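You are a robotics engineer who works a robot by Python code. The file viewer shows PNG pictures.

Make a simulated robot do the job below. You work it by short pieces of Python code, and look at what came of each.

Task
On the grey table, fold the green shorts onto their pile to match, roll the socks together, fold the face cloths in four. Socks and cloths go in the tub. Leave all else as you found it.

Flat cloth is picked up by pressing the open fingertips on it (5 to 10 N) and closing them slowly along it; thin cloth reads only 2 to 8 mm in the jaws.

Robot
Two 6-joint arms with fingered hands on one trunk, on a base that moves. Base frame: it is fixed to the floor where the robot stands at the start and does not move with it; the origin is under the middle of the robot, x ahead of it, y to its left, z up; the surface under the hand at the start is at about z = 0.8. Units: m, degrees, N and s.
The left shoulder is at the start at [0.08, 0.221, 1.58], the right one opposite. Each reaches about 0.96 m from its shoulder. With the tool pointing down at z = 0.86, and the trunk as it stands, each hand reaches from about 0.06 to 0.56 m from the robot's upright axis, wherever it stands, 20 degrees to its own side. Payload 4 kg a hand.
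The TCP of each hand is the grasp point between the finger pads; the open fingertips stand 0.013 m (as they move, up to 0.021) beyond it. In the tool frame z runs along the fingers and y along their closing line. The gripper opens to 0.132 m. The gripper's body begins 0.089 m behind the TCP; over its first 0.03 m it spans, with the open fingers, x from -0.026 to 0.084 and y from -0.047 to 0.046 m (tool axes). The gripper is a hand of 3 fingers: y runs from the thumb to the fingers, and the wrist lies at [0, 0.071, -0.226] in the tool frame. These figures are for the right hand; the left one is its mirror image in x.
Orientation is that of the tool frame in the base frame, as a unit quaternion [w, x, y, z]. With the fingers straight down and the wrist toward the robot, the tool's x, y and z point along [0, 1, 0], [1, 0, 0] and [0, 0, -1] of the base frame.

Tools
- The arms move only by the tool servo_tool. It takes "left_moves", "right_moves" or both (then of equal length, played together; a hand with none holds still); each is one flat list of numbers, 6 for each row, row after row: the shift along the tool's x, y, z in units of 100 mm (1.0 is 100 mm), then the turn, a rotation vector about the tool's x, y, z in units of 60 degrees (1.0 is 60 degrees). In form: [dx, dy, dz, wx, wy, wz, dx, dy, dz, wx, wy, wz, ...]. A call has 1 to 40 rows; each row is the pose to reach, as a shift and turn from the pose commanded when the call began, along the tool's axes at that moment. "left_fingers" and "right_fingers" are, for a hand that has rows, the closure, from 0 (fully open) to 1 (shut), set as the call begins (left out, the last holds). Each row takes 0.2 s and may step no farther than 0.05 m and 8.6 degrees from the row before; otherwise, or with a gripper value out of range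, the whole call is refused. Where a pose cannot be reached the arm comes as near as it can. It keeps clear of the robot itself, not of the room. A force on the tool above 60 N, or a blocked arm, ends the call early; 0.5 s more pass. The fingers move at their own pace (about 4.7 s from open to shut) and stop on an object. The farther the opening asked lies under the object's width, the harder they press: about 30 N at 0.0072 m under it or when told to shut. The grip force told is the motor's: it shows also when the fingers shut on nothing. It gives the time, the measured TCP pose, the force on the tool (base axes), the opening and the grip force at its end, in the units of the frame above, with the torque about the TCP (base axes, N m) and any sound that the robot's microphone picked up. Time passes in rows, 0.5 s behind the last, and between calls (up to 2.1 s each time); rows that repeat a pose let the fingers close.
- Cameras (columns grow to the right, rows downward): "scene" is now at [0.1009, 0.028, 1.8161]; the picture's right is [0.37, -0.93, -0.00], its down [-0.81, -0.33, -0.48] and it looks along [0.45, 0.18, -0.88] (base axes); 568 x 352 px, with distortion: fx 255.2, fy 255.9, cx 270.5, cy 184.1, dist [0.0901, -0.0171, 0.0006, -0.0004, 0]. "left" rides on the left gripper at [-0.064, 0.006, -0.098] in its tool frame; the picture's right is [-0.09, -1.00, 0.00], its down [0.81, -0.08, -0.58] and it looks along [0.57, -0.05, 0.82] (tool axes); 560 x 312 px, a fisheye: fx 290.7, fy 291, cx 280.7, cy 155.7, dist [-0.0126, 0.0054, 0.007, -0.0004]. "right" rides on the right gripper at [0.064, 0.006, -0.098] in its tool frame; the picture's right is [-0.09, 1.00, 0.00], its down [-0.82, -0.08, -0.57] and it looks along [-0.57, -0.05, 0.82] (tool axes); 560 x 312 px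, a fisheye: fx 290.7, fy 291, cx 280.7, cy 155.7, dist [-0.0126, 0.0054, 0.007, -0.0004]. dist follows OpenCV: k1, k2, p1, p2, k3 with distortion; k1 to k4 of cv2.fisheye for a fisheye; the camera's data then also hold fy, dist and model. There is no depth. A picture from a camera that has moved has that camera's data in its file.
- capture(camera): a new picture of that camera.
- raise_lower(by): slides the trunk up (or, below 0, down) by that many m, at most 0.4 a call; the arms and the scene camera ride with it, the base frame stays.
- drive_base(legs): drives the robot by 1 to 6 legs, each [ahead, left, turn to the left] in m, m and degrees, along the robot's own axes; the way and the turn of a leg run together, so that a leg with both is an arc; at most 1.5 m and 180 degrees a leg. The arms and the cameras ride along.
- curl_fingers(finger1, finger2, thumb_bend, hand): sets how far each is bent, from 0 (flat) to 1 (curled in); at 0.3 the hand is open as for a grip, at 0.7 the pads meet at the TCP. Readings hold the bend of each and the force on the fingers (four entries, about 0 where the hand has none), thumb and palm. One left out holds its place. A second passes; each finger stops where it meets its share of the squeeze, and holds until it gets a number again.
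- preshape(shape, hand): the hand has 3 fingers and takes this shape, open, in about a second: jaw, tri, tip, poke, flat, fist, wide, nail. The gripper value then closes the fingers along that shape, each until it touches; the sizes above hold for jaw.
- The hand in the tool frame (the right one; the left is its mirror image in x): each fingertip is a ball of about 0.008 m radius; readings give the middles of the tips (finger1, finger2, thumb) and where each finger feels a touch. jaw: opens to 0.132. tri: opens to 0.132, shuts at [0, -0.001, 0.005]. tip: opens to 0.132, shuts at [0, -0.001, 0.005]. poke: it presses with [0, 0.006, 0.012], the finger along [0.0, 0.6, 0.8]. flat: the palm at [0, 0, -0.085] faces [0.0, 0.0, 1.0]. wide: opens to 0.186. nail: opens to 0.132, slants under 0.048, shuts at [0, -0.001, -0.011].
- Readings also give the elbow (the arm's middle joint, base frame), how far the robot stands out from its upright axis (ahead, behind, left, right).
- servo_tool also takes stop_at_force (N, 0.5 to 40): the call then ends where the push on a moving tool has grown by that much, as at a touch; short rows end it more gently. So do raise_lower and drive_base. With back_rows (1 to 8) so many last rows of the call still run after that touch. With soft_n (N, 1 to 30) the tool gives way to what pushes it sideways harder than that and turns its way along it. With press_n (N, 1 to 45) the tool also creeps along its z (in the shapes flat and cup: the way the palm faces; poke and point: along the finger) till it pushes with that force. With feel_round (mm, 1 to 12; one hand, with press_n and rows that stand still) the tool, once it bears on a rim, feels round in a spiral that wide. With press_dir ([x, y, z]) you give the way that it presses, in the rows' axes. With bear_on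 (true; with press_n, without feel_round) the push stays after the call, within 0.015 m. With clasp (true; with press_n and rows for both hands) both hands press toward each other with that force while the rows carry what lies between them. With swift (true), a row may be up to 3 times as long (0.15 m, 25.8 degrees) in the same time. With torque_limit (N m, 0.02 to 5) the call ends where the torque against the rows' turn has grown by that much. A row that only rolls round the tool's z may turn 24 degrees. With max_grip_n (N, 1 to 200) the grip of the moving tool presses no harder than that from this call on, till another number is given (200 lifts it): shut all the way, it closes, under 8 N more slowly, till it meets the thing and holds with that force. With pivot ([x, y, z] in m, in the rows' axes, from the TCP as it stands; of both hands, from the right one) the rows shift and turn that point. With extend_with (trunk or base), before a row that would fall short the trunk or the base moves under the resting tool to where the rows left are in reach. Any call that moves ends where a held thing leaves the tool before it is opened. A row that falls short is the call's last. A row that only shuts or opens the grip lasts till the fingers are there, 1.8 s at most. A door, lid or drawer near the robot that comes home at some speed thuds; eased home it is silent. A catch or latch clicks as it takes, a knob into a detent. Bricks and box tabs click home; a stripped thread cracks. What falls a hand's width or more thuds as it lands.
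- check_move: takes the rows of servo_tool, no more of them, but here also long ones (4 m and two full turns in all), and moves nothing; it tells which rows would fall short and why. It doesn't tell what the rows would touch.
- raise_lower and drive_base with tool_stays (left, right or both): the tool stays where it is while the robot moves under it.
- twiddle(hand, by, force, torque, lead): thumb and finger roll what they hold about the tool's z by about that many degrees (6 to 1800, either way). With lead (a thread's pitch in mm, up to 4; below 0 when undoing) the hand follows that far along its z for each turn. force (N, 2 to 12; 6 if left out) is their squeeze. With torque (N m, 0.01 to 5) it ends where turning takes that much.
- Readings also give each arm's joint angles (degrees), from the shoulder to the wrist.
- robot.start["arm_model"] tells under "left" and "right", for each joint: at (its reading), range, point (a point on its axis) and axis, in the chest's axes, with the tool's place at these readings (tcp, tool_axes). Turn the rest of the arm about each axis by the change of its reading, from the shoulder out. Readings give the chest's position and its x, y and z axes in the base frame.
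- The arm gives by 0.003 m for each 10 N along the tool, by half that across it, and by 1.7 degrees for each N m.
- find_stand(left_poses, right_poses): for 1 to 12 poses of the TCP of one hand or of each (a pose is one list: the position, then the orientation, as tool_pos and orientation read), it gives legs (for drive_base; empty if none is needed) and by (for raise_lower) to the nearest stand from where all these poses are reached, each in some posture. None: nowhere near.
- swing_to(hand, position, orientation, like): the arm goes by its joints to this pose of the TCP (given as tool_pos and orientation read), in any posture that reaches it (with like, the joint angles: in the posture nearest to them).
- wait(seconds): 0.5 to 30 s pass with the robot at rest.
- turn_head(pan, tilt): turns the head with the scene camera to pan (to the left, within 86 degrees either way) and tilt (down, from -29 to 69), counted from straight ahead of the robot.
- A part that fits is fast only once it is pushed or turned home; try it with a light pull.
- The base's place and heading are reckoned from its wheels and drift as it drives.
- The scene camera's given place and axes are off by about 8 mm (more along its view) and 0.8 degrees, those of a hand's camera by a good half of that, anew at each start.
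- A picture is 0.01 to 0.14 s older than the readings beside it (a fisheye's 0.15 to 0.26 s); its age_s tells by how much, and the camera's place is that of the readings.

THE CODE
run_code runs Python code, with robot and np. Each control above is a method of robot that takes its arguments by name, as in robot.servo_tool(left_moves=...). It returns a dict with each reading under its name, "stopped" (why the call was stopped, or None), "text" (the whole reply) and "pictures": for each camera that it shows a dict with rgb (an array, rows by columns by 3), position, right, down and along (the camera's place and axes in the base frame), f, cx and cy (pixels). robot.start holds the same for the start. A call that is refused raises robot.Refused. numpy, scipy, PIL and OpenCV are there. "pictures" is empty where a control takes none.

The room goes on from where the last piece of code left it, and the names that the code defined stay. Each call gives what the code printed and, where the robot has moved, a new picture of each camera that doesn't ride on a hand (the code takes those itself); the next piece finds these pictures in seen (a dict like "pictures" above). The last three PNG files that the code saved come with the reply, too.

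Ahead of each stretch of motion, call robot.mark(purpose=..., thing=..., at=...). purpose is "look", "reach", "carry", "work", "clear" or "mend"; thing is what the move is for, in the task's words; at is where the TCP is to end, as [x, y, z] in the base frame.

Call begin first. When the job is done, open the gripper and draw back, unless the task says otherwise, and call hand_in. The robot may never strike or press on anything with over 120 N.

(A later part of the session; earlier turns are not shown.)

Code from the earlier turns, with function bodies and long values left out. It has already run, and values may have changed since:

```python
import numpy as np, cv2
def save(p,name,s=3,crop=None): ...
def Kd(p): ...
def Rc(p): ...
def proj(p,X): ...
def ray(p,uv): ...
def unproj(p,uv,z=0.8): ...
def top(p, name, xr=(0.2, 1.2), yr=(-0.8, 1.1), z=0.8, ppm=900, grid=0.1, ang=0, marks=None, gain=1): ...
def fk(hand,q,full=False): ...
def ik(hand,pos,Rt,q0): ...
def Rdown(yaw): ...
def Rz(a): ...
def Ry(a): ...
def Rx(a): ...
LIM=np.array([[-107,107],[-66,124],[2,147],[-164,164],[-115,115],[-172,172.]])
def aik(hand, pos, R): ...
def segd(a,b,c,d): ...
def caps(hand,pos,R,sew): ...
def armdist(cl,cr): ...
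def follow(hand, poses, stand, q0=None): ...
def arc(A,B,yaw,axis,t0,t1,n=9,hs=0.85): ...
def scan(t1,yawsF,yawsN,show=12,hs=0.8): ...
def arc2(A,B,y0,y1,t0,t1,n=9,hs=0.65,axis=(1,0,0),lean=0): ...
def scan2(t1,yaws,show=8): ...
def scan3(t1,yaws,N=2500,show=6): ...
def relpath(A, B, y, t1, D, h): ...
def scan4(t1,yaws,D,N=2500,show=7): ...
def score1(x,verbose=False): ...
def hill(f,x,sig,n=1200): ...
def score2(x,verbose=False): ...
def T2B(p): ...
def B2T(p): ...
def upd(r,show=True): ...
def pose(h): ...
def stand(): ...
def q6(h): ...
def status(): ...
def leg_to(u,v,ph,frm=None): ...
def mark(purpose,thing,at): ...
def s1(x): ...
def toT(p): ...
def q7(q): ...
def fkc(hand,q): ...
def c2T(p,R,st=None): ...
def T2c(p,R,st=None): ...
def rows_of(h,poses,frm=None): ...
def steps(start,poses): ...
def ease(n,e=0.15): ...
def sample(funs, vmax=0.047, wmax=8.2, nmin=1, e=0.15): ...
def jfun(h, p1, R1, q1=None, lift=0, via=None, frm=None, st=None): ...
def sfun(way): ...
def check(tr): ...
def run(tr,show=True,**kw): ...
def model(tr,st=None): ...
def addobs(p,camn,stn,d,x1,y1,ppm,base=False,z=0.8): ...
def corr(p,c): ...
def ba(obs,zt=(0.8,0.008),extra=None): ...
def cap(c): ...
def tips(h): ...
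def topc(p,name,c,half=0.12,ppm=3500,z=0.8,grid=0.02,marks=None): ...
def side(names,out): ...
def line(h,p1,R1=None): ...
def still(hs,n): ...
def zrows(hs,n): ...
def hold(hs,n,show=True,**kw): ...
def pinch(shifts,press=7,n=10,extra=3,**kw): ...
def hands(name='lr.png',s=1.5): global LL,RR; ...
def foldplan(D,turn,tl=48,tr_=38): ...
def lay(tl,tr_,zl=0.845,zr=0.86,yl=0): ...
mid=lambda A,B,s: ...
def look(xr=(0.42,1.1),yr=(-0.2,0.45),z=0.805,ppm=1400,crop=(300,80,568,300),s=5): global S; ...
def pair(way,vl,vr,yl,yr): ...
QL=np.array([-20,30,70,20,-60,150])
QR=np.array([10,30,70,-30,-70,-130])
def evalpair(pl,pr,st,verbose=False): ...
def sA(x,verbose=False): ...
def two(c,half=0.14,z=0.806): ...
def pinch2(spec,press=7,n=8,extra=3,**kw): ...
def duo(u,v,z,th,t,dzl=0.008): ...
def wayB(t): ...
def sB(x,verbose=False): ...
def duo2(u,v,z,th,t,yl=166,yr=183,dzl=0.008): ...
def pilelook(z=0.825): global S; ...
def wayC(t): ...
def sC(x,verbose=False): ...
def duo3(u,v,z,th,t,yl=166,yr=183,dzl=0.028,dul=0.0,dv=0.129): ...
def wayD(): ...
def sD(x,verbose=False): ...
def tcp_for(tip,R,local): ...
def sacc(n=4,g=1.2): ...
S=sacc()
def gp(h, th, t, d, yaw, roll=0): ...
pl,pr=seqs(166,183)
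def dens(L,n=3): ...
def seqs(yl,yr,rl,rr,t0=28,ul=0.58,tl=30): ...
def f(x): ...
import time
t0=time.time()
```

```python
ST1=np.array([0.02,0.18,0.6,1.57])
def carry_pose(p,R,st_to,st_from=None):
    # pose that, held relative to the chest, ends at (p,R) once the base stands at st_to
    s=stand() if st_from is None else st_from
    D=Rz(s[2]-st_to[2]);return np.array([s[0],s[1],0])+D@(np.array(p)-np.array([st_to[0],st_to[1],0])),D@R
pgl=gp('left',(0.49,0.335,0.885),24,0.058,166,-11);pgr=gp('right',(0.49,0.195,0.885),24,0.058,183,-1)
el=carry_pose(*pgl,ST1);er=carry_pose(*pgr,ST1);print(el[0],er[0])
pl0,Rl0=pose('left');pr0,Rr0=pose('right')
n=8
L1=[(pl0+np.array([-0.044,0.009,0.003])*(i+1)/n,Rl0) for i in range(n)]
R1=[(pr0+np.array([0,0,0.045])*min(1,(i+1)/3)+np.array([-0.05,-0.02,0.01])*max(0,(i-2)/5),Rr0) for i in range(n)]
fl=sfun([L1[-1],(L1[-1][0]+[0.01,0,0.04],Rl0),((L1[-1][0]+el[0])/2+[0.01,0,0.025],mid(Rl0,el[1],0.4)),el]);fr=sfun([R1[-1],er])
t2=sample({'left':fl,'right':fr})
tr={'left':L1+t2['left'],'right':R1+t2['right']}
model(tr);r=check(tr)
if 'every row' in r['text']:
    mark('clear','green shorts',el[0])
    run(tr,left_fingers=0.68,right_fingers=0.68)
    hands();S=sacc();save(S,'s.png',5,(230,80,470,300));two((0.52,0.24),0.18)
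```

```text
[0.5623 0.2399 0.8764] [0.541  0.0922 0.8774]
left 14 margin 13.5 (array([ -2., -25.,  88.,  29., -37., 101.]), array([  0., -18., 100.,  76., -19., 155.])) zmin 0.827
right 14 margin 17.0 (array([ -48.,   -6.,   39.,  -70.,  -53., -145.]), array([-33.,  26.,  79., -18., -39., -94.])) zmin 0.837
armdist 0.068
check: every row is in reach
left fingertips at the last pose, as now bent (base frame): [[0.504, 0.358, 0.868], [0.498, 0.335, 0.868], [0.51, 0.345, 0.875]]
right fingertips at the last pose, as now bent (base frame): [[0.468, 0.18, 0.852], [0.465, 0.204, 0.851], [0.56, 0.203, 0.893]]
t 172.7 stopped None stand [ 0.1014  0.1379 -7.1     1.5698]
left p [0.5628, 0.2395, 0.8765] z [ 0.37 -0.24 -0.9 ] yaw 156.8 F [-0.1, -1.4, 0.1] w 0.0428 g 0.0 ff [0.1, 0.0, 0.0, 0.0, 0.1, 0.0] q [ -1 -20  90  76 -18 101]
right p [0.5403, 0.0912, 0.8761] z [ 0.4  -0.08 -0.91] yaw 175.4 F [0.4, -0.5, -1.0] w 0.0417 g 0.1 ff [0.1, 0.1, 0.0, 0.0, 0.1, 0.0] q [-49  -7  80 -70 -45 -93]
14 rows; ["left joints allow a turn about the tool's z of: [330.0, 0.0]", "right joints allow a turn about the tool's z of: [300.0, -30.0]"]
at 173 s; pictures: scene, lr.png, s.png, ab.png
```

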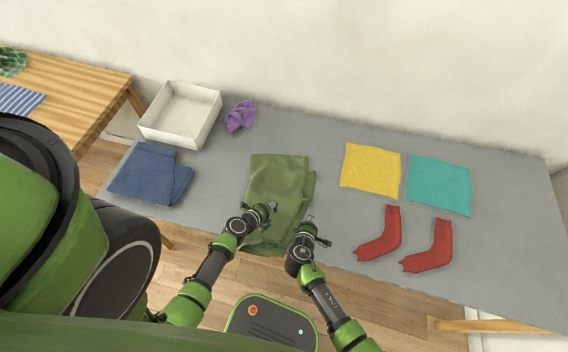

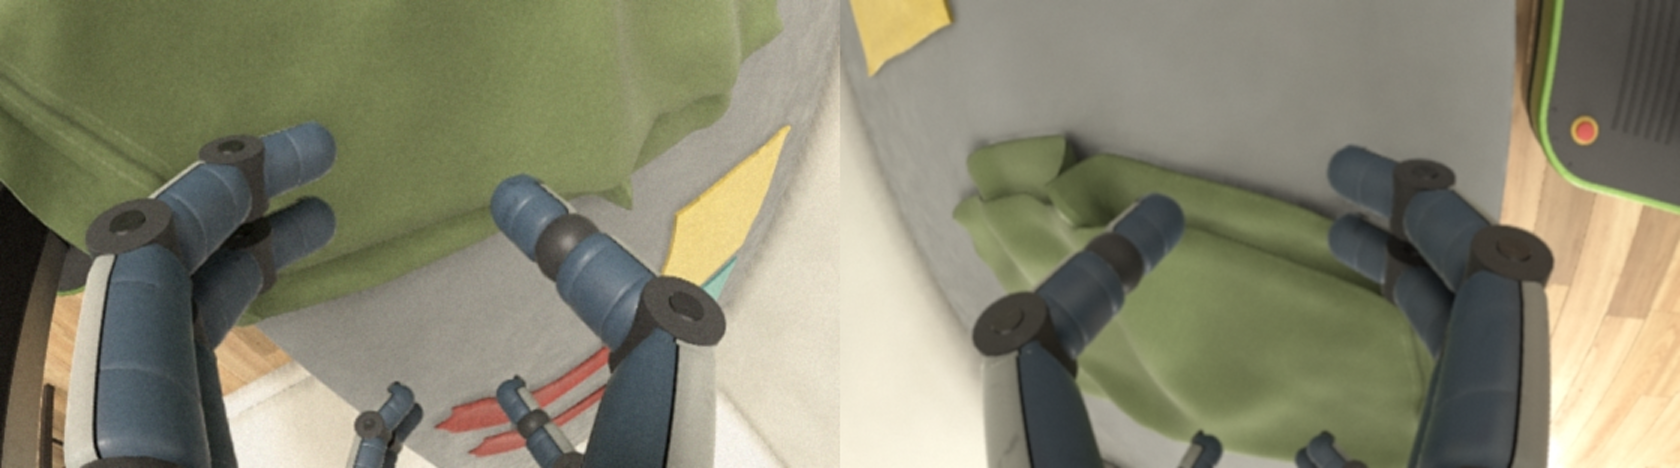

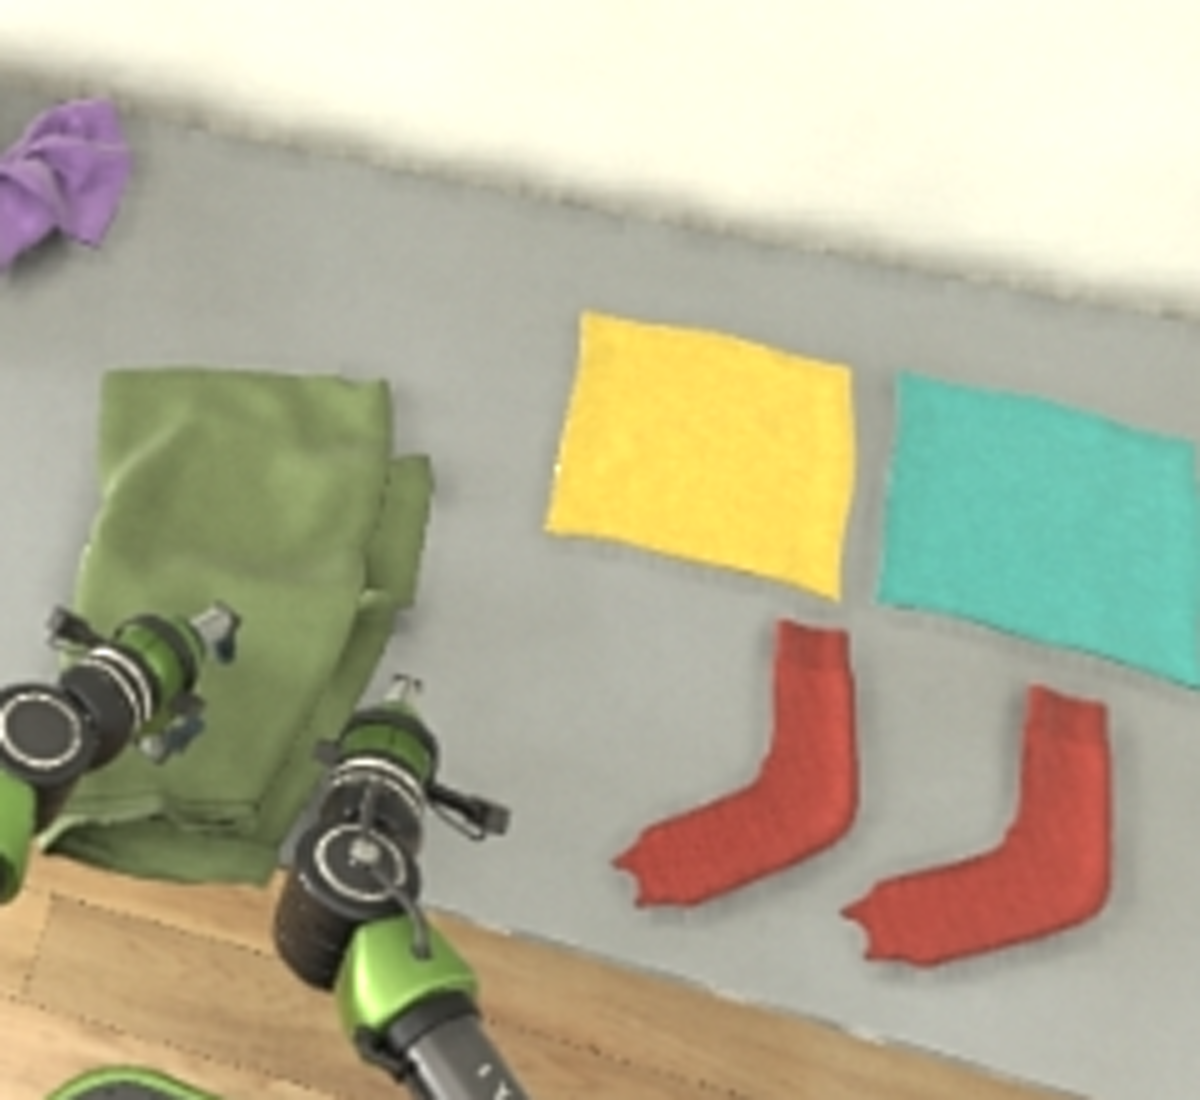

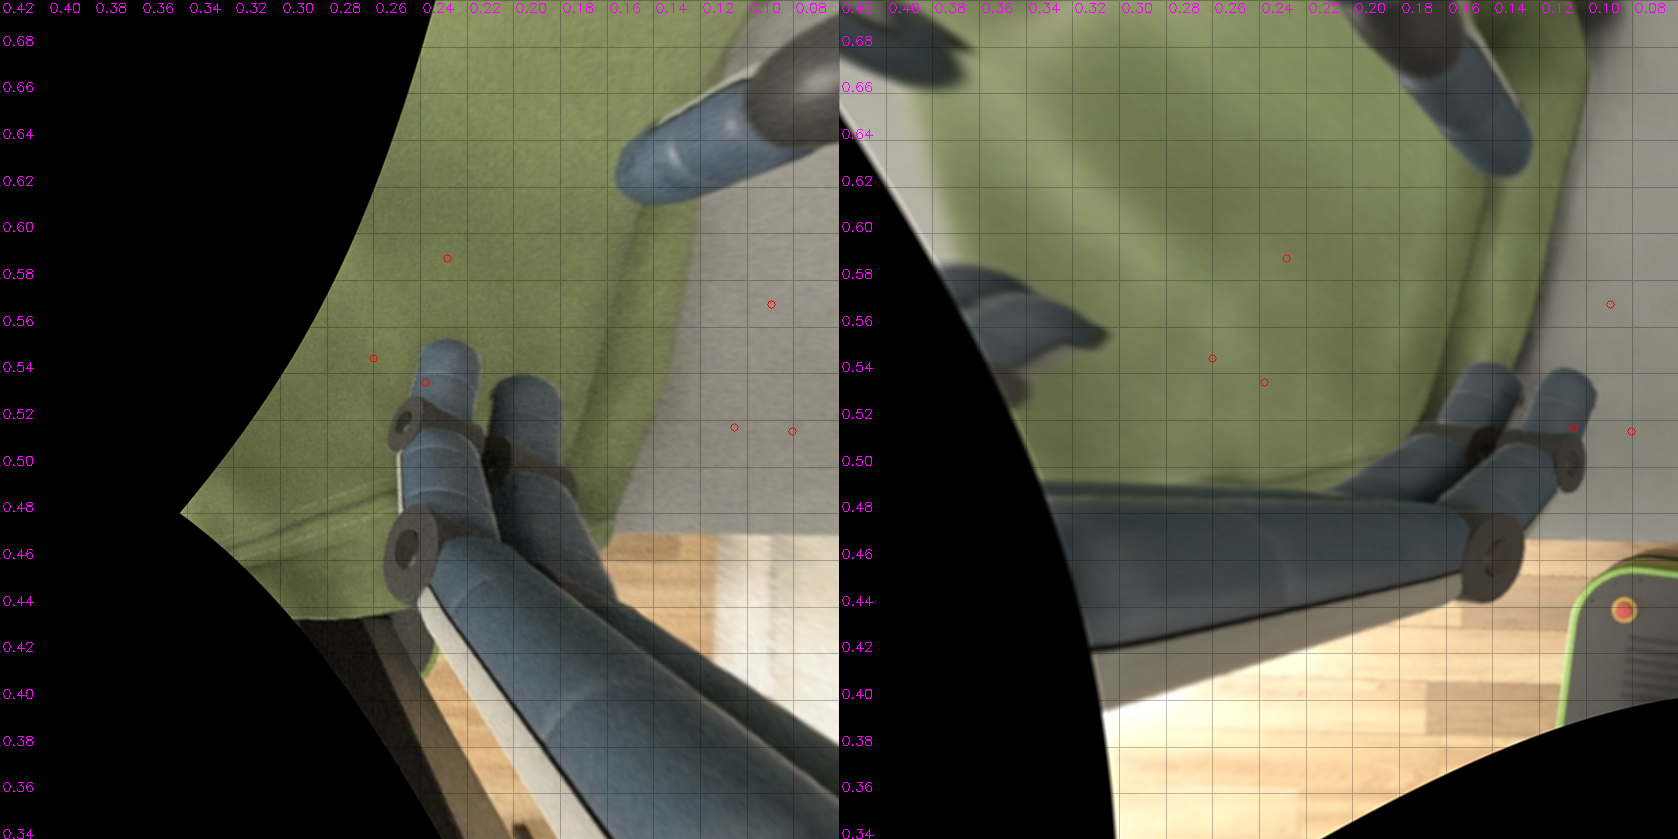

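```python
mark('reach','green shorts',pgl[0])
r=robot.drive_base(legs=[leg_to(*ST1[:3])]);upd(r)
hands(s=1.6);S=sacc();save(S,'s.png',7,(240,150,400,290));two((0.50,0.26),0.15)
```

```text
t 174.6 stopped None stand [0.0228 0.1792 1.     1.5698]
left p [0.4644, 0.3437, 0.8761] z [ 0.4  -0.19 -0.9 ] yaw 164.8 F [-0.2, -0.9, 1.1] w 0.0428 g 0.1 ff [0.1, 0.1, 0.0, 0.0, 0.0, 0.1] q [ -1 -20  90  76 -18 101]
right p [0.463, 0.1939, 0.8755] z [ 0.41 -0.02 -0.91] yaw -176.5 F [0.4, -0.7, -0.3] w 0.0417 g 0.1 ff [0.0, 0.0, 0.0, 0.0, 0.0, 0.1] q [-49  -7  80 -70 -45 -93]
at 175 s; pictures: scene, lr.png, s.png, ab.png
```

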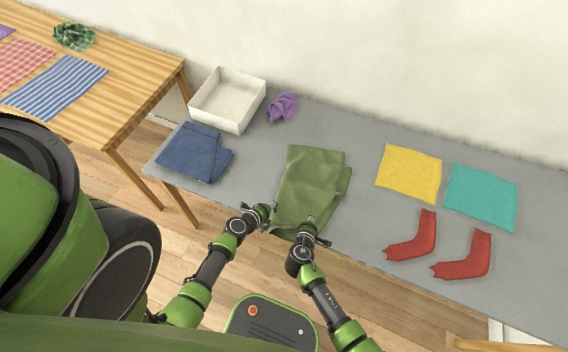

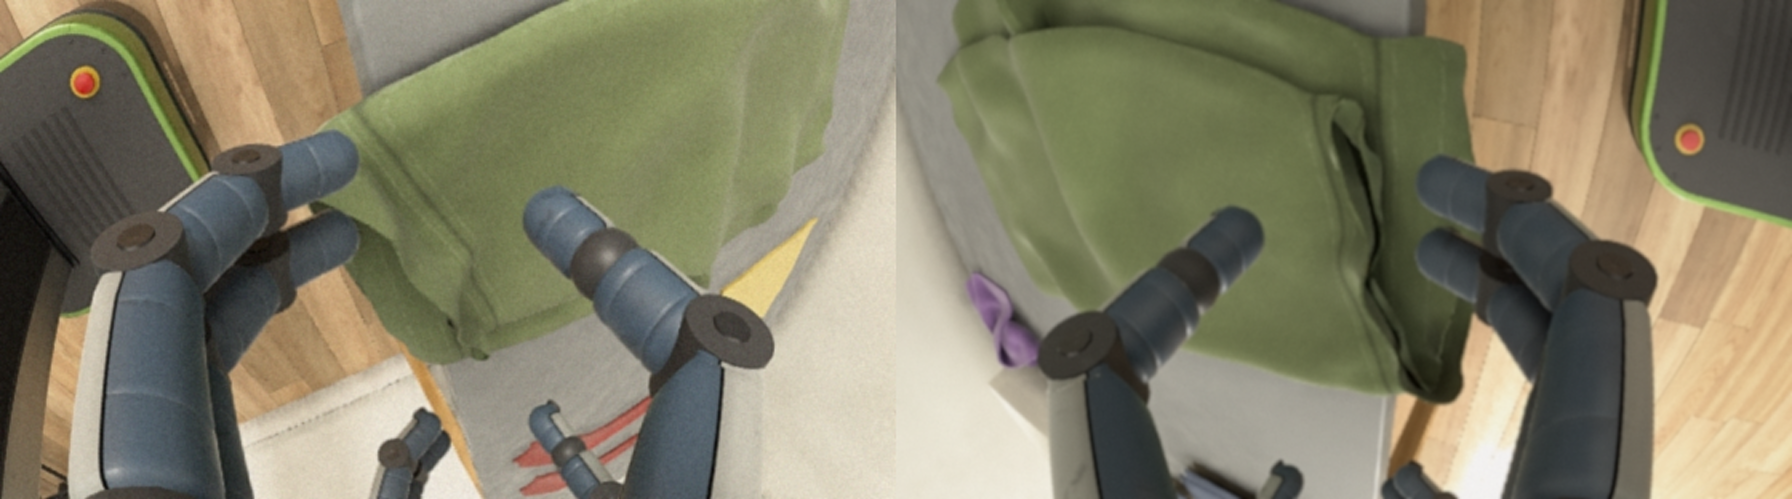

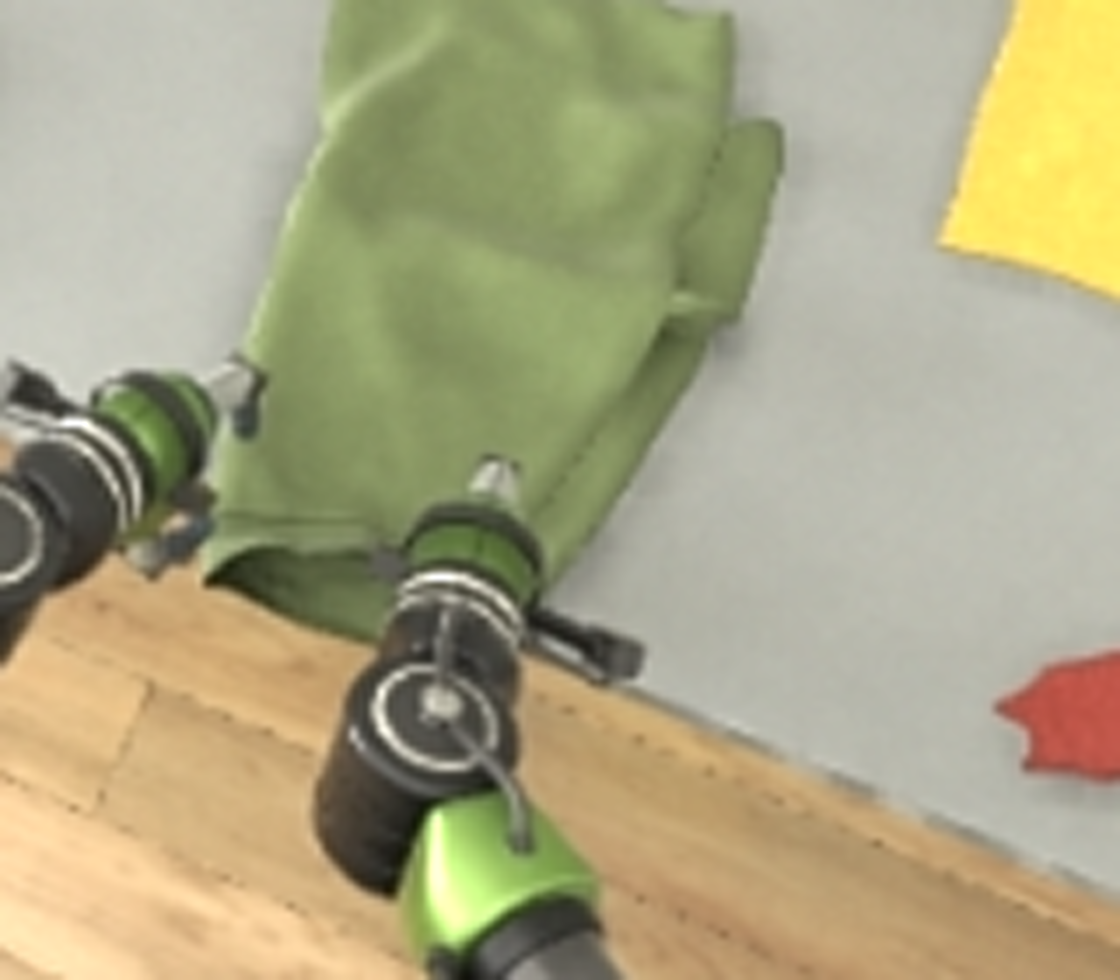

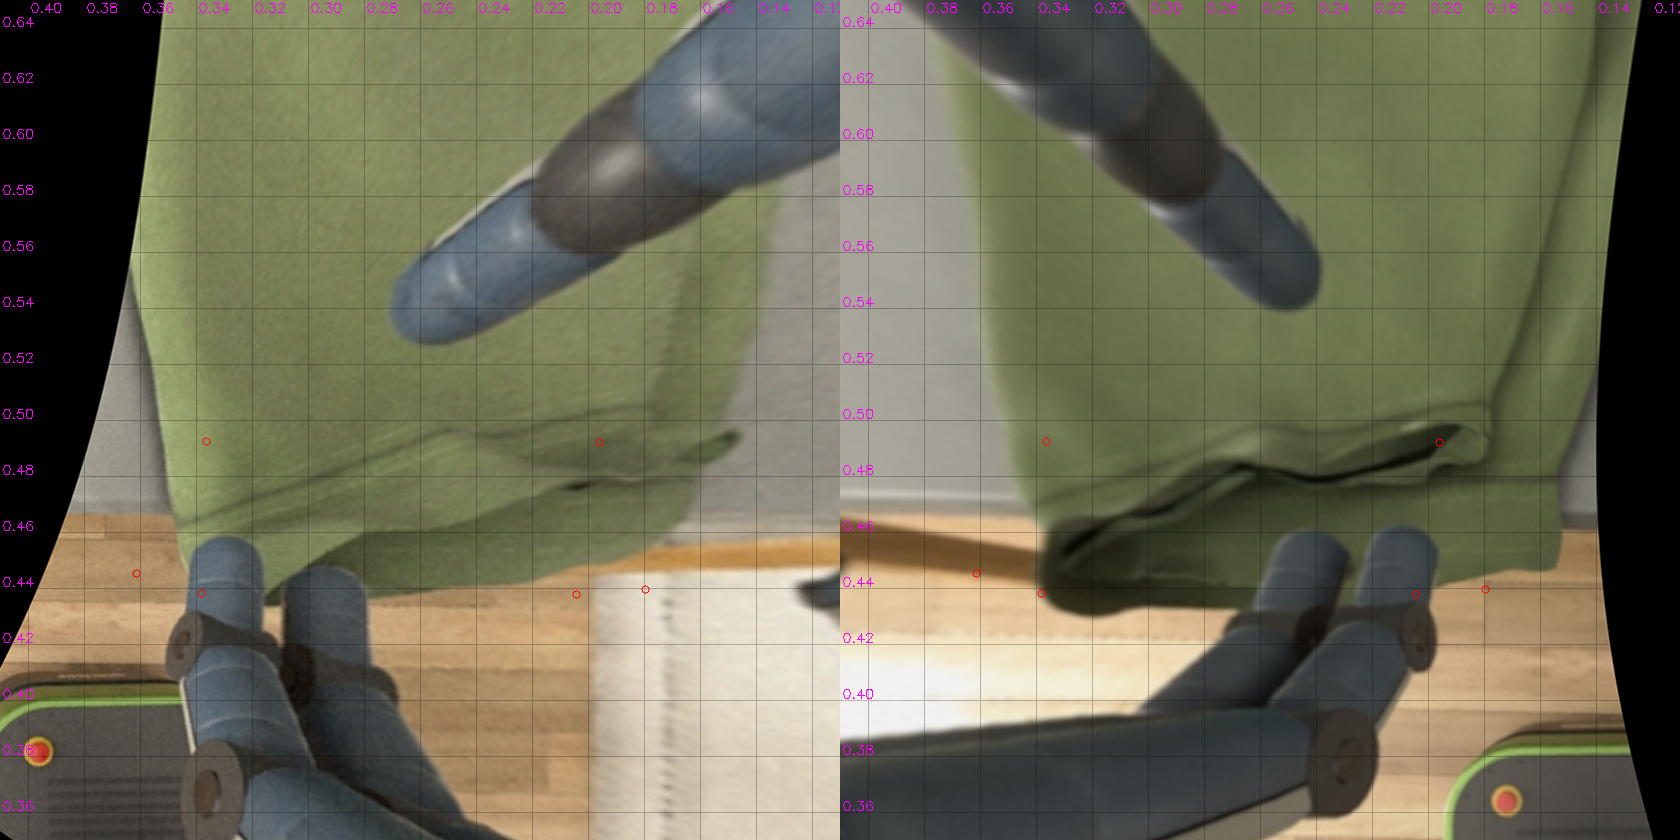

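```python
def fp(f,t,d,yaw,roll=0):
    R=Ry(-t)@Rx(roll)@Rdown(yaw)
    return tcp_for(f,R,[0,d/2,0.005]),R
YL,RL,YR,RR_=184,-13,185,-1
vl,vr=0.314,0.196
dd=0.10
WL=[pose('left'),fp((0.41,vl+0.008,0.825),30,dd,176,RL),fp((0.412,vl,0.787),33,dd,YL,RL),fp((0.428,vl,0.779),33,dd,YL,RL),fp((0.449,vl,0.779),33,dd,YL,RL)]
WR_=[pose('right'),fp((0.42,vr,0.825),30,dd,YR,RR_),fp((0.42,vr,0.787),33,dd,YR,RR_),fp((0.435,vr,0.779),33,dd,YR,RR_),fp((0.456,vr,0.780),33,dd,YR,RR_)]
tr=sample({'left':sfun(WL),'right':sfun(WR_)},nmin=11)
model(tr);r=check(tr)
for h in tr:
    p,R=tr[h][-1];print(h,p,p+R@[0,-dd/2,0.004],p+R@[0.012,dd/2,0.005],p+R@[-0.012,dd/2,0.005])
# closing path preview
def closing(keys,v,yaw,roll,n=16):
    K=np.array(keys)[::-1];o=[]
    for i in range(n):
        d=max(0.021,dd-0.0056*(i+1));o.append(fp((np.interp(d,K[:,0],K[:,1]),v,np.interp(d,K[:,0],K[:,2])),np.interp(d,K[:,0],K[:,3]),d,yaw,roll))
    return o
KR=[(0.10,0.456,0.780,33),(0.075,0.456,0.80,26),(0.055,0.458,0.813,18),(0.035,0.467,0.815,16),(0.02,0.474,0.815,15)]
KL=[(0.10,0.449,0.779,33),(0.075,0.449,0.797,27),(0.055,0.449,0.808,22),(0.035,0.449,0.814,18),(0.02,0.45,0.815,15)]
tc={'left':closing(KL,vl,YL,RL),'right':closing(KR,vr,YR,RR_)}
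model({h:tr[h]+tc[h] for h in tr});_=check({h:tr[h]+tc[h] for h in tr})
```

```text
left 11 margin -117.7 (array([ -12.,  -21.,   63.,    4.,  -16., -174.]), array([ -2., -11.,  88., 174.,  21.,  98.])) zmin 0.81
right 11 margin 25.7 (array([ -53.,   -6.,   48., -104.,  -49.,  -92.]), array([-48.,   5.,  78., -72., -45., -58.])) zmin 0.81
armdist 0.043
check: left hand would fall short: row 6, 7, 8, 9, 10, 11 (row 6: joint 4 at its end (1 is at the shoulder); short by 0.007 m and 2.0 degrees; another posture of the arm reaches the last pose; with extend_with the robot looks for a place from which the rows are in reach)
left fingertips at the last pose, as now bent (base frame): [[0.391, 0.414, 0.788], [0.395, 0.391, 0.794], [0.44, 0.416, 0.823]]
right fingertips at the last pose, as now bent (base frame): [[0.426, 0.277, 0.793], [0.42, 0.3, 0.791], [0.47, 0.303, 0.825]]
left [0.4886 0.3185 0.8096] [0.533  0.321  0.8328] [0.4482 0.3023 0.7817] [0.4498 0.3257 0.7763]
right [0.4951 0.2004 0.8113] [0.5391 0.2047 0.835 ] [0.4568 0.184  0.7807] [0.4552 0.208  0.7793]
left 27 margin -117.7 (array([ -12.,  -21.,   63., -143.,  -16., -179.]), array([ -2., -11.,  88., 174.,  21.,  98.])) zmin 0.81
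right 27 margin 25.7 (array([ -53.,   -6.,   48., -104.,  -49.,  -99.]), array([-42.,   5.,  78., -63., -36., -58.])) zmin 0.81
armdist 0.043
check: left hand would fall short: row 6, 7, 8, 9, 10, 11, 12, 13, 14, 15, 16, 17, 18, 20 (row 6: joint 4 at its end (1 is at the shoulder); short by 0.007 m and 2.0 degrees; another posture of the arm reaches the last pose; with extend_with the robot looks for a place from which the rows are in reach)
left fingertips at the last pose, as now bent (base frame): [[0.357, 0.404, 0.808], [0.362, 0.381, 0.814], [0.414, 0.408, 0.827]]
right fingertips at the last pose, as now bent (base frame): [[0.41, 0.27, 0.811], [0.403, 0.293, 0.81], [0.461, 0.298, 0.827]]
at 175 s; pictures: scene
```

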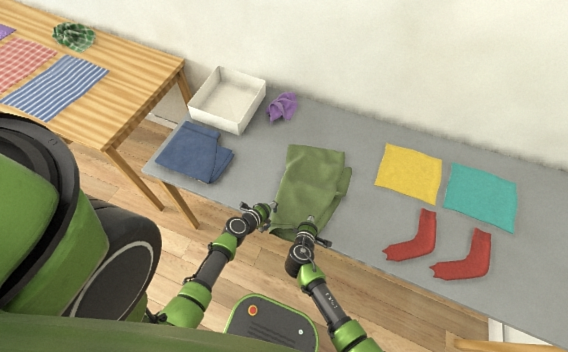

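```python
def mkL(YL,RL,tmax=33):
    WL=[pose('left'),fp((0.41,vl+0.008,0.825),tmax-3,dd,(165+YL)/2,(RL-11)/2),fp((0.412,vl,0.787),tmax,dd,YL,RL),fp((0.428,vl,0.779),tmax,dd,YL,RL),fp((0.449,vl,0.779),tmax,dd,YL,RL)]
    return WL
for YL_ in(166,172,178,184):
    for RL_ in(-11,-15,-19,-23):
        W=mkL(YL_,RL_);f_=sfun(W);P_=[f_(s) for s in np.linspace(0.1,1,10)]+closing(KL,vl,YL_,RL_)
        m,Q,C=follow('left',P_,stand(),q6('left'))
        print(YL_,RL_,round(m,1),np.round(Q.min(0)),np.round(Q.max(0)))
```

```text
166 -11 0.6 [-13. -21.  63.  58. -23.  15.] [ -5. -11.  87. 163. -11. 123.]
166 -15 10.2 [ -8. -21.  62.  71. -27.  30.] [ -4. -10.  87. 148. -15. 111.]
166 -19 11.7 [ -5. -21.  60.  79. -33.  41.] [ -0.  -9.  87. 137. -17. 104.]
166 -23 13.1 [ -3. -20.  58.  84. -39.  48.] [  3.  -8.  87. 130. -18. 100.]
172 -11 -11.5 [-13. -21.  63.  41. -22.   9.] [ -5. -11.  87. 176.  -6. 145.]
172 -15 7.2 [ -8. -21.  62.  64. -25.  27.] [ -4. -10.  87. 157. -12. 123.]
172 -19 10.9 [ -5. -21.  61.  75. -30.  40.] [ -2.  -9.  87. 144. -16. 113.]
172 -23 12.3 [ -3. -20.  58.  82. -35.  49.] [  2.  -8.  87. 135. -17. 107.]
178 -11 -116.1 [ -14.  -21.   63. -168.  -17. -178.] [ -5. -11.  87. 179.  22.  85.]
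178 -15 -2.9 [ -9. -21.  62.  48. -23.  23.] [ -4. -10.  87. 167.  -7. 144.]
178 -19 8.7 [ -5. -21.  61.  67. -27.  38.] [ -3.  -9.  87. 151. -14. 126.]
178 -23 11.5 [ -4. -20.  59.  77. -32.  49.] [  1.  -8.  87. 140. -16. 117.]
184 -11 -98.5 [-15. -21.  64.  12. -11.  11.] [ -5. -11.  87. 176.  22. 180.]
184 -15 -14.6 [-10. -21.  63.  19. -22.  17.] [ -4. -10.  87. 179.  -3. 178.]
184 -19 4.0 [ -6. -21.  61.  52. -25.  35.] [ -3. -10.  87. 159.  -9. 146.]
184 -23 10.2 [ -4. -20.  59.  69. -29.  49.] [ -0.  -9.  87. 146. -15. 130.]
at 175 s; pictures: none, as the robot has not moved
```

```python
YL,RL=176,-17
tr=sample({'left':sfun(mkL(YL,RL)),'right':sfun(WR_)},nmin=11)
tc={'left':closing(KL,vl,YL,RL),'right':closing(KR,vr,YR,RR_)}
model({h:tr[h]+tc[h] for h in tr});r=check({h:tr[h]+tc[h] for h in tr})
if 'every row' in r['text']:
    mark('reach','green shorts',tr['left'][-1][0])
    run(tr,left_fingers=0.355,right_fingers=0.355)
    print(tips('left').round(3),tips('right').round(3))
    hands(s=1.6);two((0.50,0.26),0.15)
```

```text
left 27 margin 7.2 (array([ -7., -21.,  62.,  64., -26.,  32.]), array([ -2., -10.,  88., 155., -12., 127.])) zmin 0.811
right 27 margin 25.7 (array([ -53.,   -6.,   48., -104.,  -48.,  -99.]), array([-42.,   5.,  77., -63., -36., -58.])) zmin 0.81
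armdist 0.042
check: every row is in reach
left fingertips at the last pose, as now bent (base frame): [[0.359, 0.407, 0.807], [0.36, 0.384, 0.813], [0.415, 0.403, 0.828]]
right fingertips at the last pose, as now bent (base frame): [[0.41, 0.27, 0.811], [0.403, 0.293, 0.81], [0.461, 0.298, 0.827]]
t 177.3 stopped None stand [0.0229 0.1791 1.     1.5698]
left p [0.4868, 0.3126, 0.8117] z [ 0.52 -0.29 -0.8 ] yaw 175.2 F [-0.9, -1.7, 0.9] w 0.0853 g 0.1 ff [0.0, 0.0, 0.0, 0.0, 0.0, 0.0] q [ -6 -11  63 154 -26  33]
right p [0.4948, 0.2008, 0.8122] z [ 0.54 -0.02 -0.84] yaw -174.0 F [-0.8, -0.9, -0.9] w 0.0854 g 0.1 ff [0.0, 0.0, 0.1, 0.0, 0.0, 0.0] q [ -48    4   50 -103  -46  -59]
11 rows; ["left joints allow a turn about the tool's z of: [330.0, 0.0]", "right joints allow a turn about the tool's z of: [290.0, -50.0]"]
[[0.451 0.326 0.777]
 [0.444 0.303 0.782]
 [0.532 0.308 0.838]] [[0.456 0.184 0.782]
 [0.455 0.208 0.78 ]
 [0.54  0.205 0.837]]
at 177 s; pictures: scene, lr.png, ab.png
```

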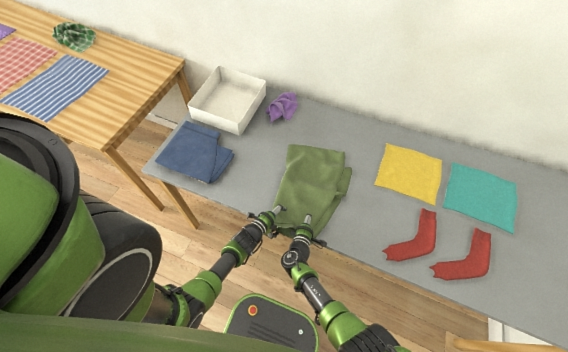

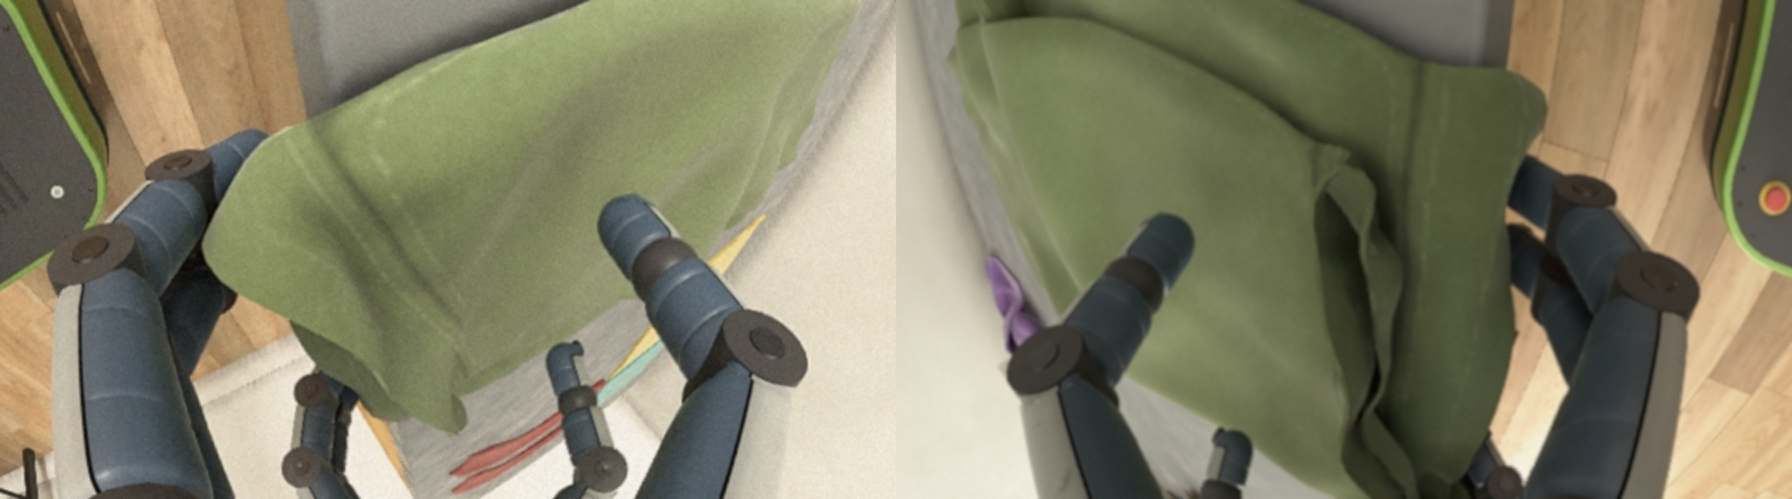

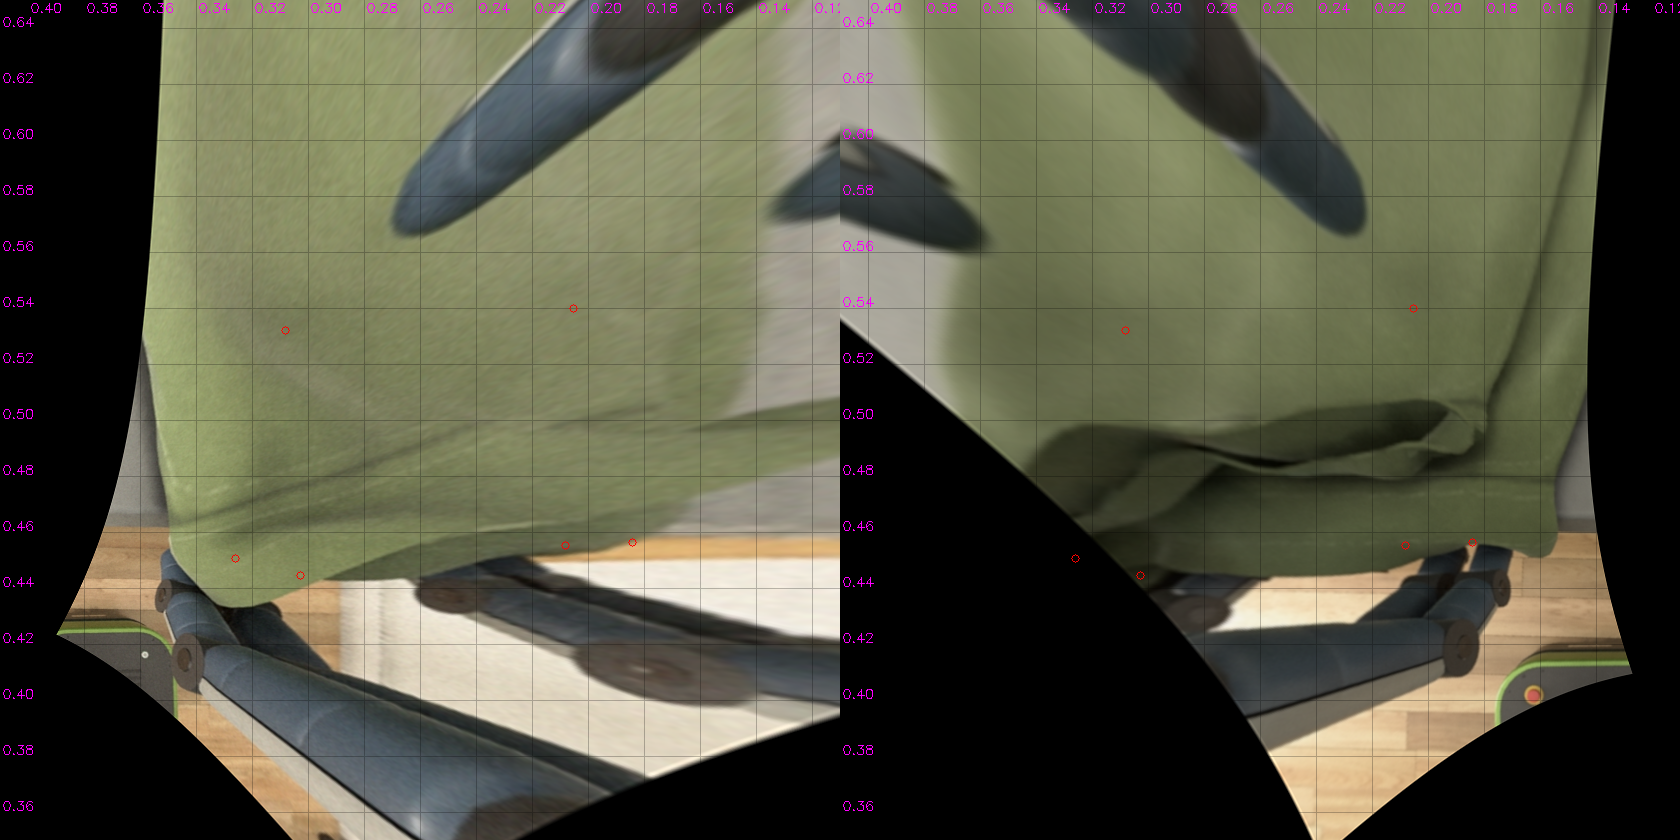

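```python
KR=[(0.10,0.458,0.780,33),(0.092,0.461,0.784,32),(0.075,0.461,0.80,26),(0.058,0.463,0.813,19),(0.038,0.474,0.814,17),(0.02,0.481,0.814,15)]
KL=[(0.10,0.451,0.779,33),(0.092,0.455,0.783,32),(0.075,0.455,0.797,27),(0.055,0.455,0.808,22),(0.035,0.456,0.814,18),(0.02,0.457,0.815,15)]
tc={'left':closing(KL,vl,YL,RL,17),'right':closing(KR,vr,YR,RR_,17)}
model(tc);r=check(tc)
if 'every row' in r['text']:
    mark('reach','green shorts',tc['left'][-1][0])
    run(tc,left_fingers=1.0,right_fingers=1.0)
    print(tips('left').round(3),tips('right').round(3))
    hands(s=1.6);two((0.50,0.26),0.15)
```

```text
left 17 margin 7.3 (array([ -5., -12.,  62.,  63., -24.,  35.]), array([ -4., -10.,  76., 152., -12., 128.])) zmin 0.812
right 17 margin 26.5 (array([ -47.,    2.,   48., -103.,  -44.,  -99.]), array([-41.,   5.,  63., -63., -35., -59.])) zmin 0.812
armdist 0.045
check: every row is in reach
left fingertips at the last pose, as now bent (base frame): [[0.347, 0.405, 0.8], [0.347, 0.382, 0.806], [0.444, 0.407, 0.834]]
right fingertips at the last pose, as now bent (base frame): [[0.398, 0.265, 0.804], [0.391, 0.288, 0.803], [0.488, 0.305, 0.831]]
t 181.3 stopped None stand [0.0229 0.1791 1.     1.5698]
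left p [0.4656, 0.3146, 0.8223] z [ 0.25 -0.29 -0.92] yaw 176.2 F [0.1, -1.9, 0.9] w 0.0 g 29.9 ff [0.1, 0.1, 0.1, 0.0, 0.0, 0.1] q [ -5 -13  77  63 -13 128]
right p [0.4885, 0.1972, 0.8214] z [ 0.27 -0.02 -0.96] yaw -174.7 F [-0.3, 0.1, 1.8] w 0.0 g 29.5 ff [0.1, 0.0, 0.2, 0.1, 0.1, 0.0] q [-42   2  64 -64 -36 -99]
17 rows; ["left joints allow a turn about the tool's z of: [330.0, 0.0]", "right joints allow a turn about the tool's z of: [310.0, -20.0]"]
[[0.461 0.325 0.812]
 [0.46  0.302 0.817]
 [0.477 0.313 0.821]] [[0.481 0.184 0.812]
 [0.477 0.208 0.812]
 [0.497 0.197 0.818]]
at 182 s; pictures: scene, lr.png, ab.png
```

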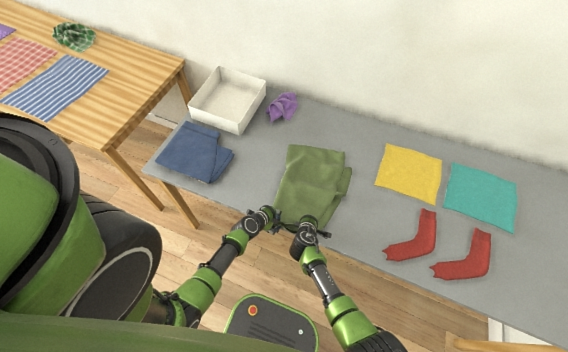

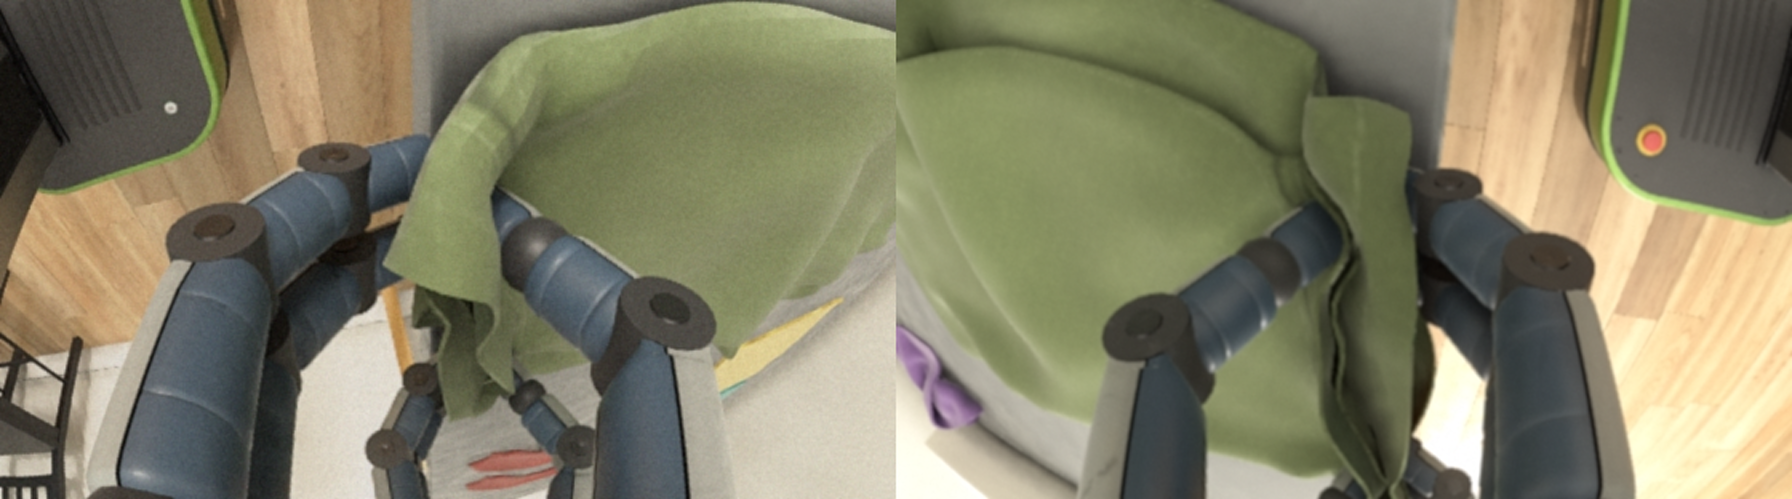

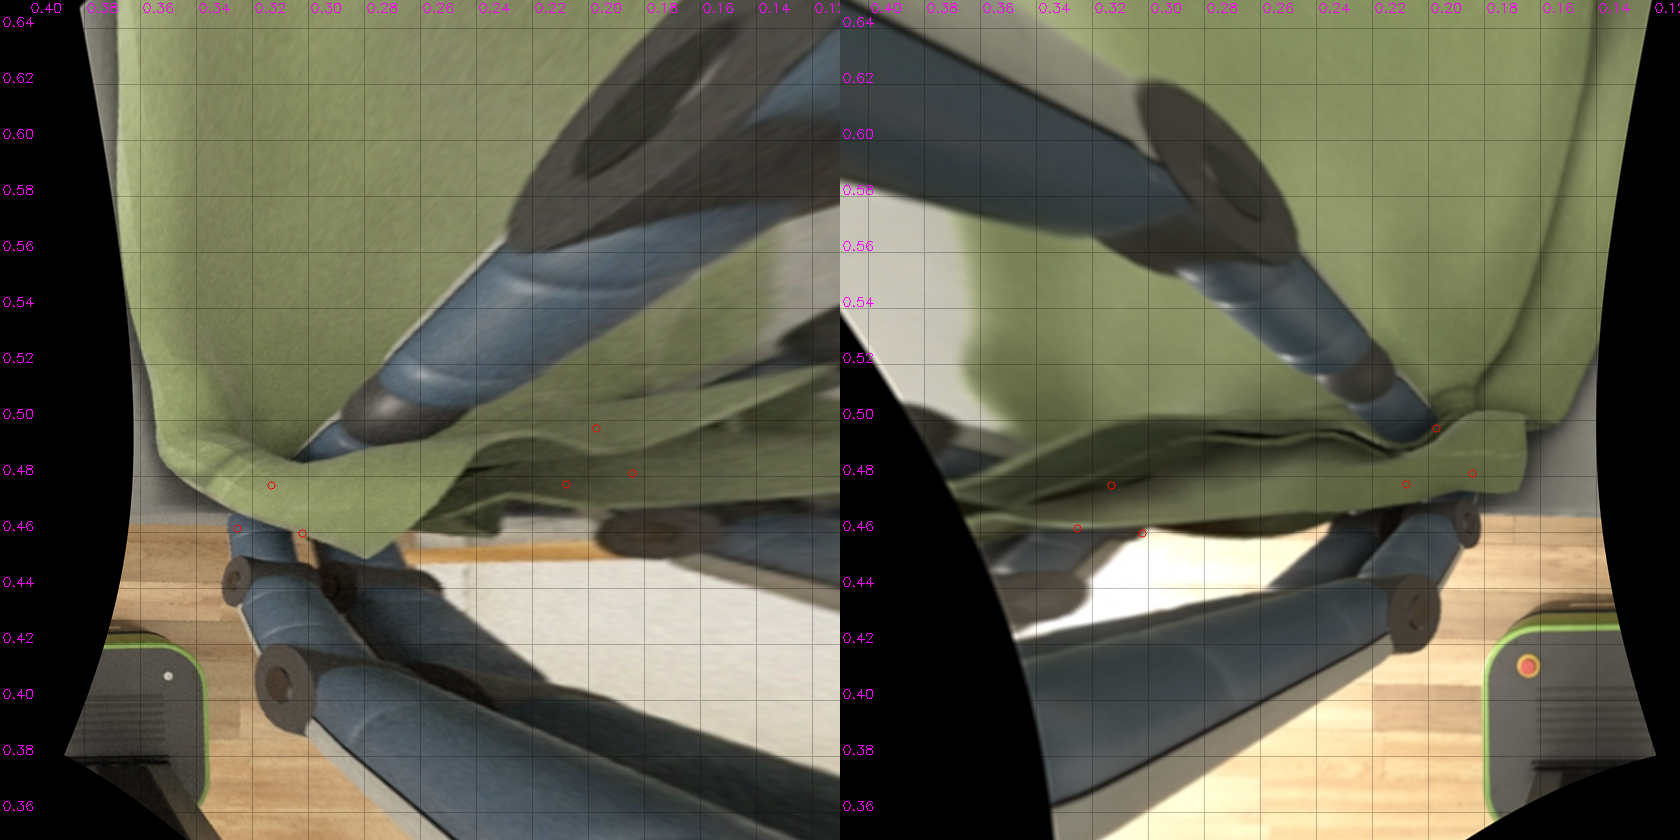

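```python
def duo4(u,v,z,th,t,yl=168,yr=184,rl=-13,rr=-1,dzl=0.0,dul=0.0,dv=0.122):
    pr=np.array([u,v,z]);pl=pr+Rz(th)@np.array([dul,dv,dzl])
    return (pl,Rz(th)@Rx(rl)@Ry(-t)@Rdown(yl)),(pr,Rz(th)@Rx(rr)@Ry(-t)@Rdown(yr))
def duopath(W,frm=True):
    return {'left':sfun(([pose('left')] if frm else [])+[w[0] for w in W]),'right':sfun(([pose('right')] if frm else [])+[w[1] for w in W])}
W=[duo4(0.50,0.197,0.93,0,12,174,185,-17,dul=-0.018,dv=0.119),duo4(0.54,0.197,1.06,0,18,170,184,-16,dul=-0.01,dv=0.121),duo4(0.58,0.197,1.19,0,30,168,184,-14),duo4(0.60,0.197,1.31,0,42,166,183,-13)]
tr=sample(duopath(W),vmax=0.04);model(tr);r=check(tr)
if 'every row' in r['text']:
    mark('carry','green shorts',tr['right'][-1][0])
    run(tr);robot.wait(seconds=0.5)
    hands(s=1.6);S=sacc();save(S,'s.png',6,(200,90,400,270))
```

```text
left 14 margin -111.7 (array([  -8.,  -16.,   81., -175.,  -51.,    0.]), array([ -4.,   2., 136.,  49.,  55., 180.])) zmin 0.841
right 14 margin 16.8 (array([ -41.,   -2.,   69.,  -58.,  -63., -155.]), array([ -37.,   12.,  124.,  -36.,  -37., -106.])) zmin 0.841
armdist 0.041
check: left hand would fall short: row 6, 7, 8, 9, 10, 11, 12, 13, 14 (row 6: joint 6 at its end (1 is at the shoulder); short by 0.04 m and 2.0 degrees; no clear posture reaches the last pose from here; it does with the base 0.071 m ahead and 0.071 to the left; it does with the tool turned by [-7.0, -11.0, -7.0] degrees about the base axes; with extend_with the robot looks for a place from which the rows are in reach)
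left fingertips at the last pose, as now bent (base frame): [[0.521, 0.444, 1.301], [0.523, 0.42, 1.303], [0.533, 0.433, 1.314]]
right fingertips at the last pose, as now bent (base frame): [[0.549, 0.298, 1.298], [0.542, 0.321, 1.297], [0.557, 0.313, 1.311]]
at 182 s; pictures: scene
```

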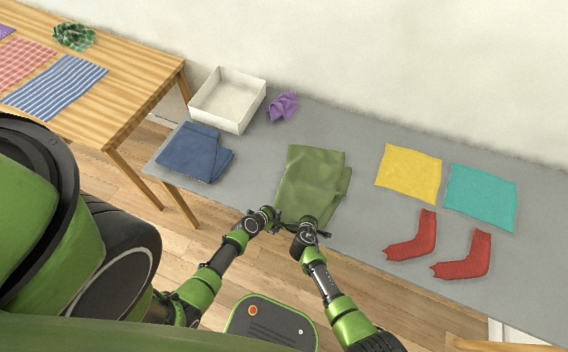

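```python
def duo4(u,v,z,th,t,yl=168,yr=184,rl=-13,rr=-1,dzl=0.0,dul=0.0,dv=0.122,tl=None):
    pr=np.array([u,v,z]);pl=pr+Rz(th)@np.array([dul,dv,dzl])
    return (pl,Rz(th)@Ry(-(t if tl is None else tl))@Rx(rl)@Rdown(yl)),(pr,Rz(th)@Ry(-t)@Rx(rr)@Rdown(yr))
def showq(W,st):
    pl=dens([w[0] for w in W],2);pr=dens([w[1] for w in W],2);print('score',round(evalpair(pl,pr,st,True),1))
showq([duo4(0.50,0.197,0.93,0,15,172,185,-17),duo4(0.54,0.197,1.06,0,24,168,184,-16),duo4(0.58,0.197,1.19,0,35,166,184,-14),duo4(0.60,0.197,1.31,0,45,166,183,-13)],stand())
PS=np.array([0.155,0.68,8.5,1.57])
showq([duo4(0.76,0.73,1.31,-28,40,166,183),duo4(0.73,0.73,1.27,-28,40,166,183),duo4(0.62,0.755,1.19,-14,38,166,183),duo4(0.52,0.778,1.10,0,30,166,183),duo4(0.62,0.778,1.03,0,15,166,183),duo4(0.72,0.778,0.93,0,5,166,183),duo4(0.765,0.778,0.85,0,0,166,183),duo4(0.81,0.778,0.86,0,25,166,183)],PS)
```

```text
[[ -2  -2  -2  -2  -3  -3  -4]
 [-14 -14 -13 -11  -7  -4   0]
 [ 97 106 114 121 127 132 136]
 [ 35  32  31  28  26  23  21]
 [-31 -35 -40 -42 -45 -48 -52]
 [155 156 157 159 160 163 164]] 
 [[ -40  -40  -39  -39  -38  -39  -39]
 [  -2   -3   -2    0    3    6   10]
 [  88   98  105  112  116  121  124]
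 [ -44  -43  -43  -44  -44  -45  -46]
 [ -47  -51  -54  -56  -58  -59  -60]
 [-125 -130 -135 -140 -145 -148 -152]] 0.04693164910791378
score 7.5
score -100
at 182 s; pictures: none, as the robot has not moved
```

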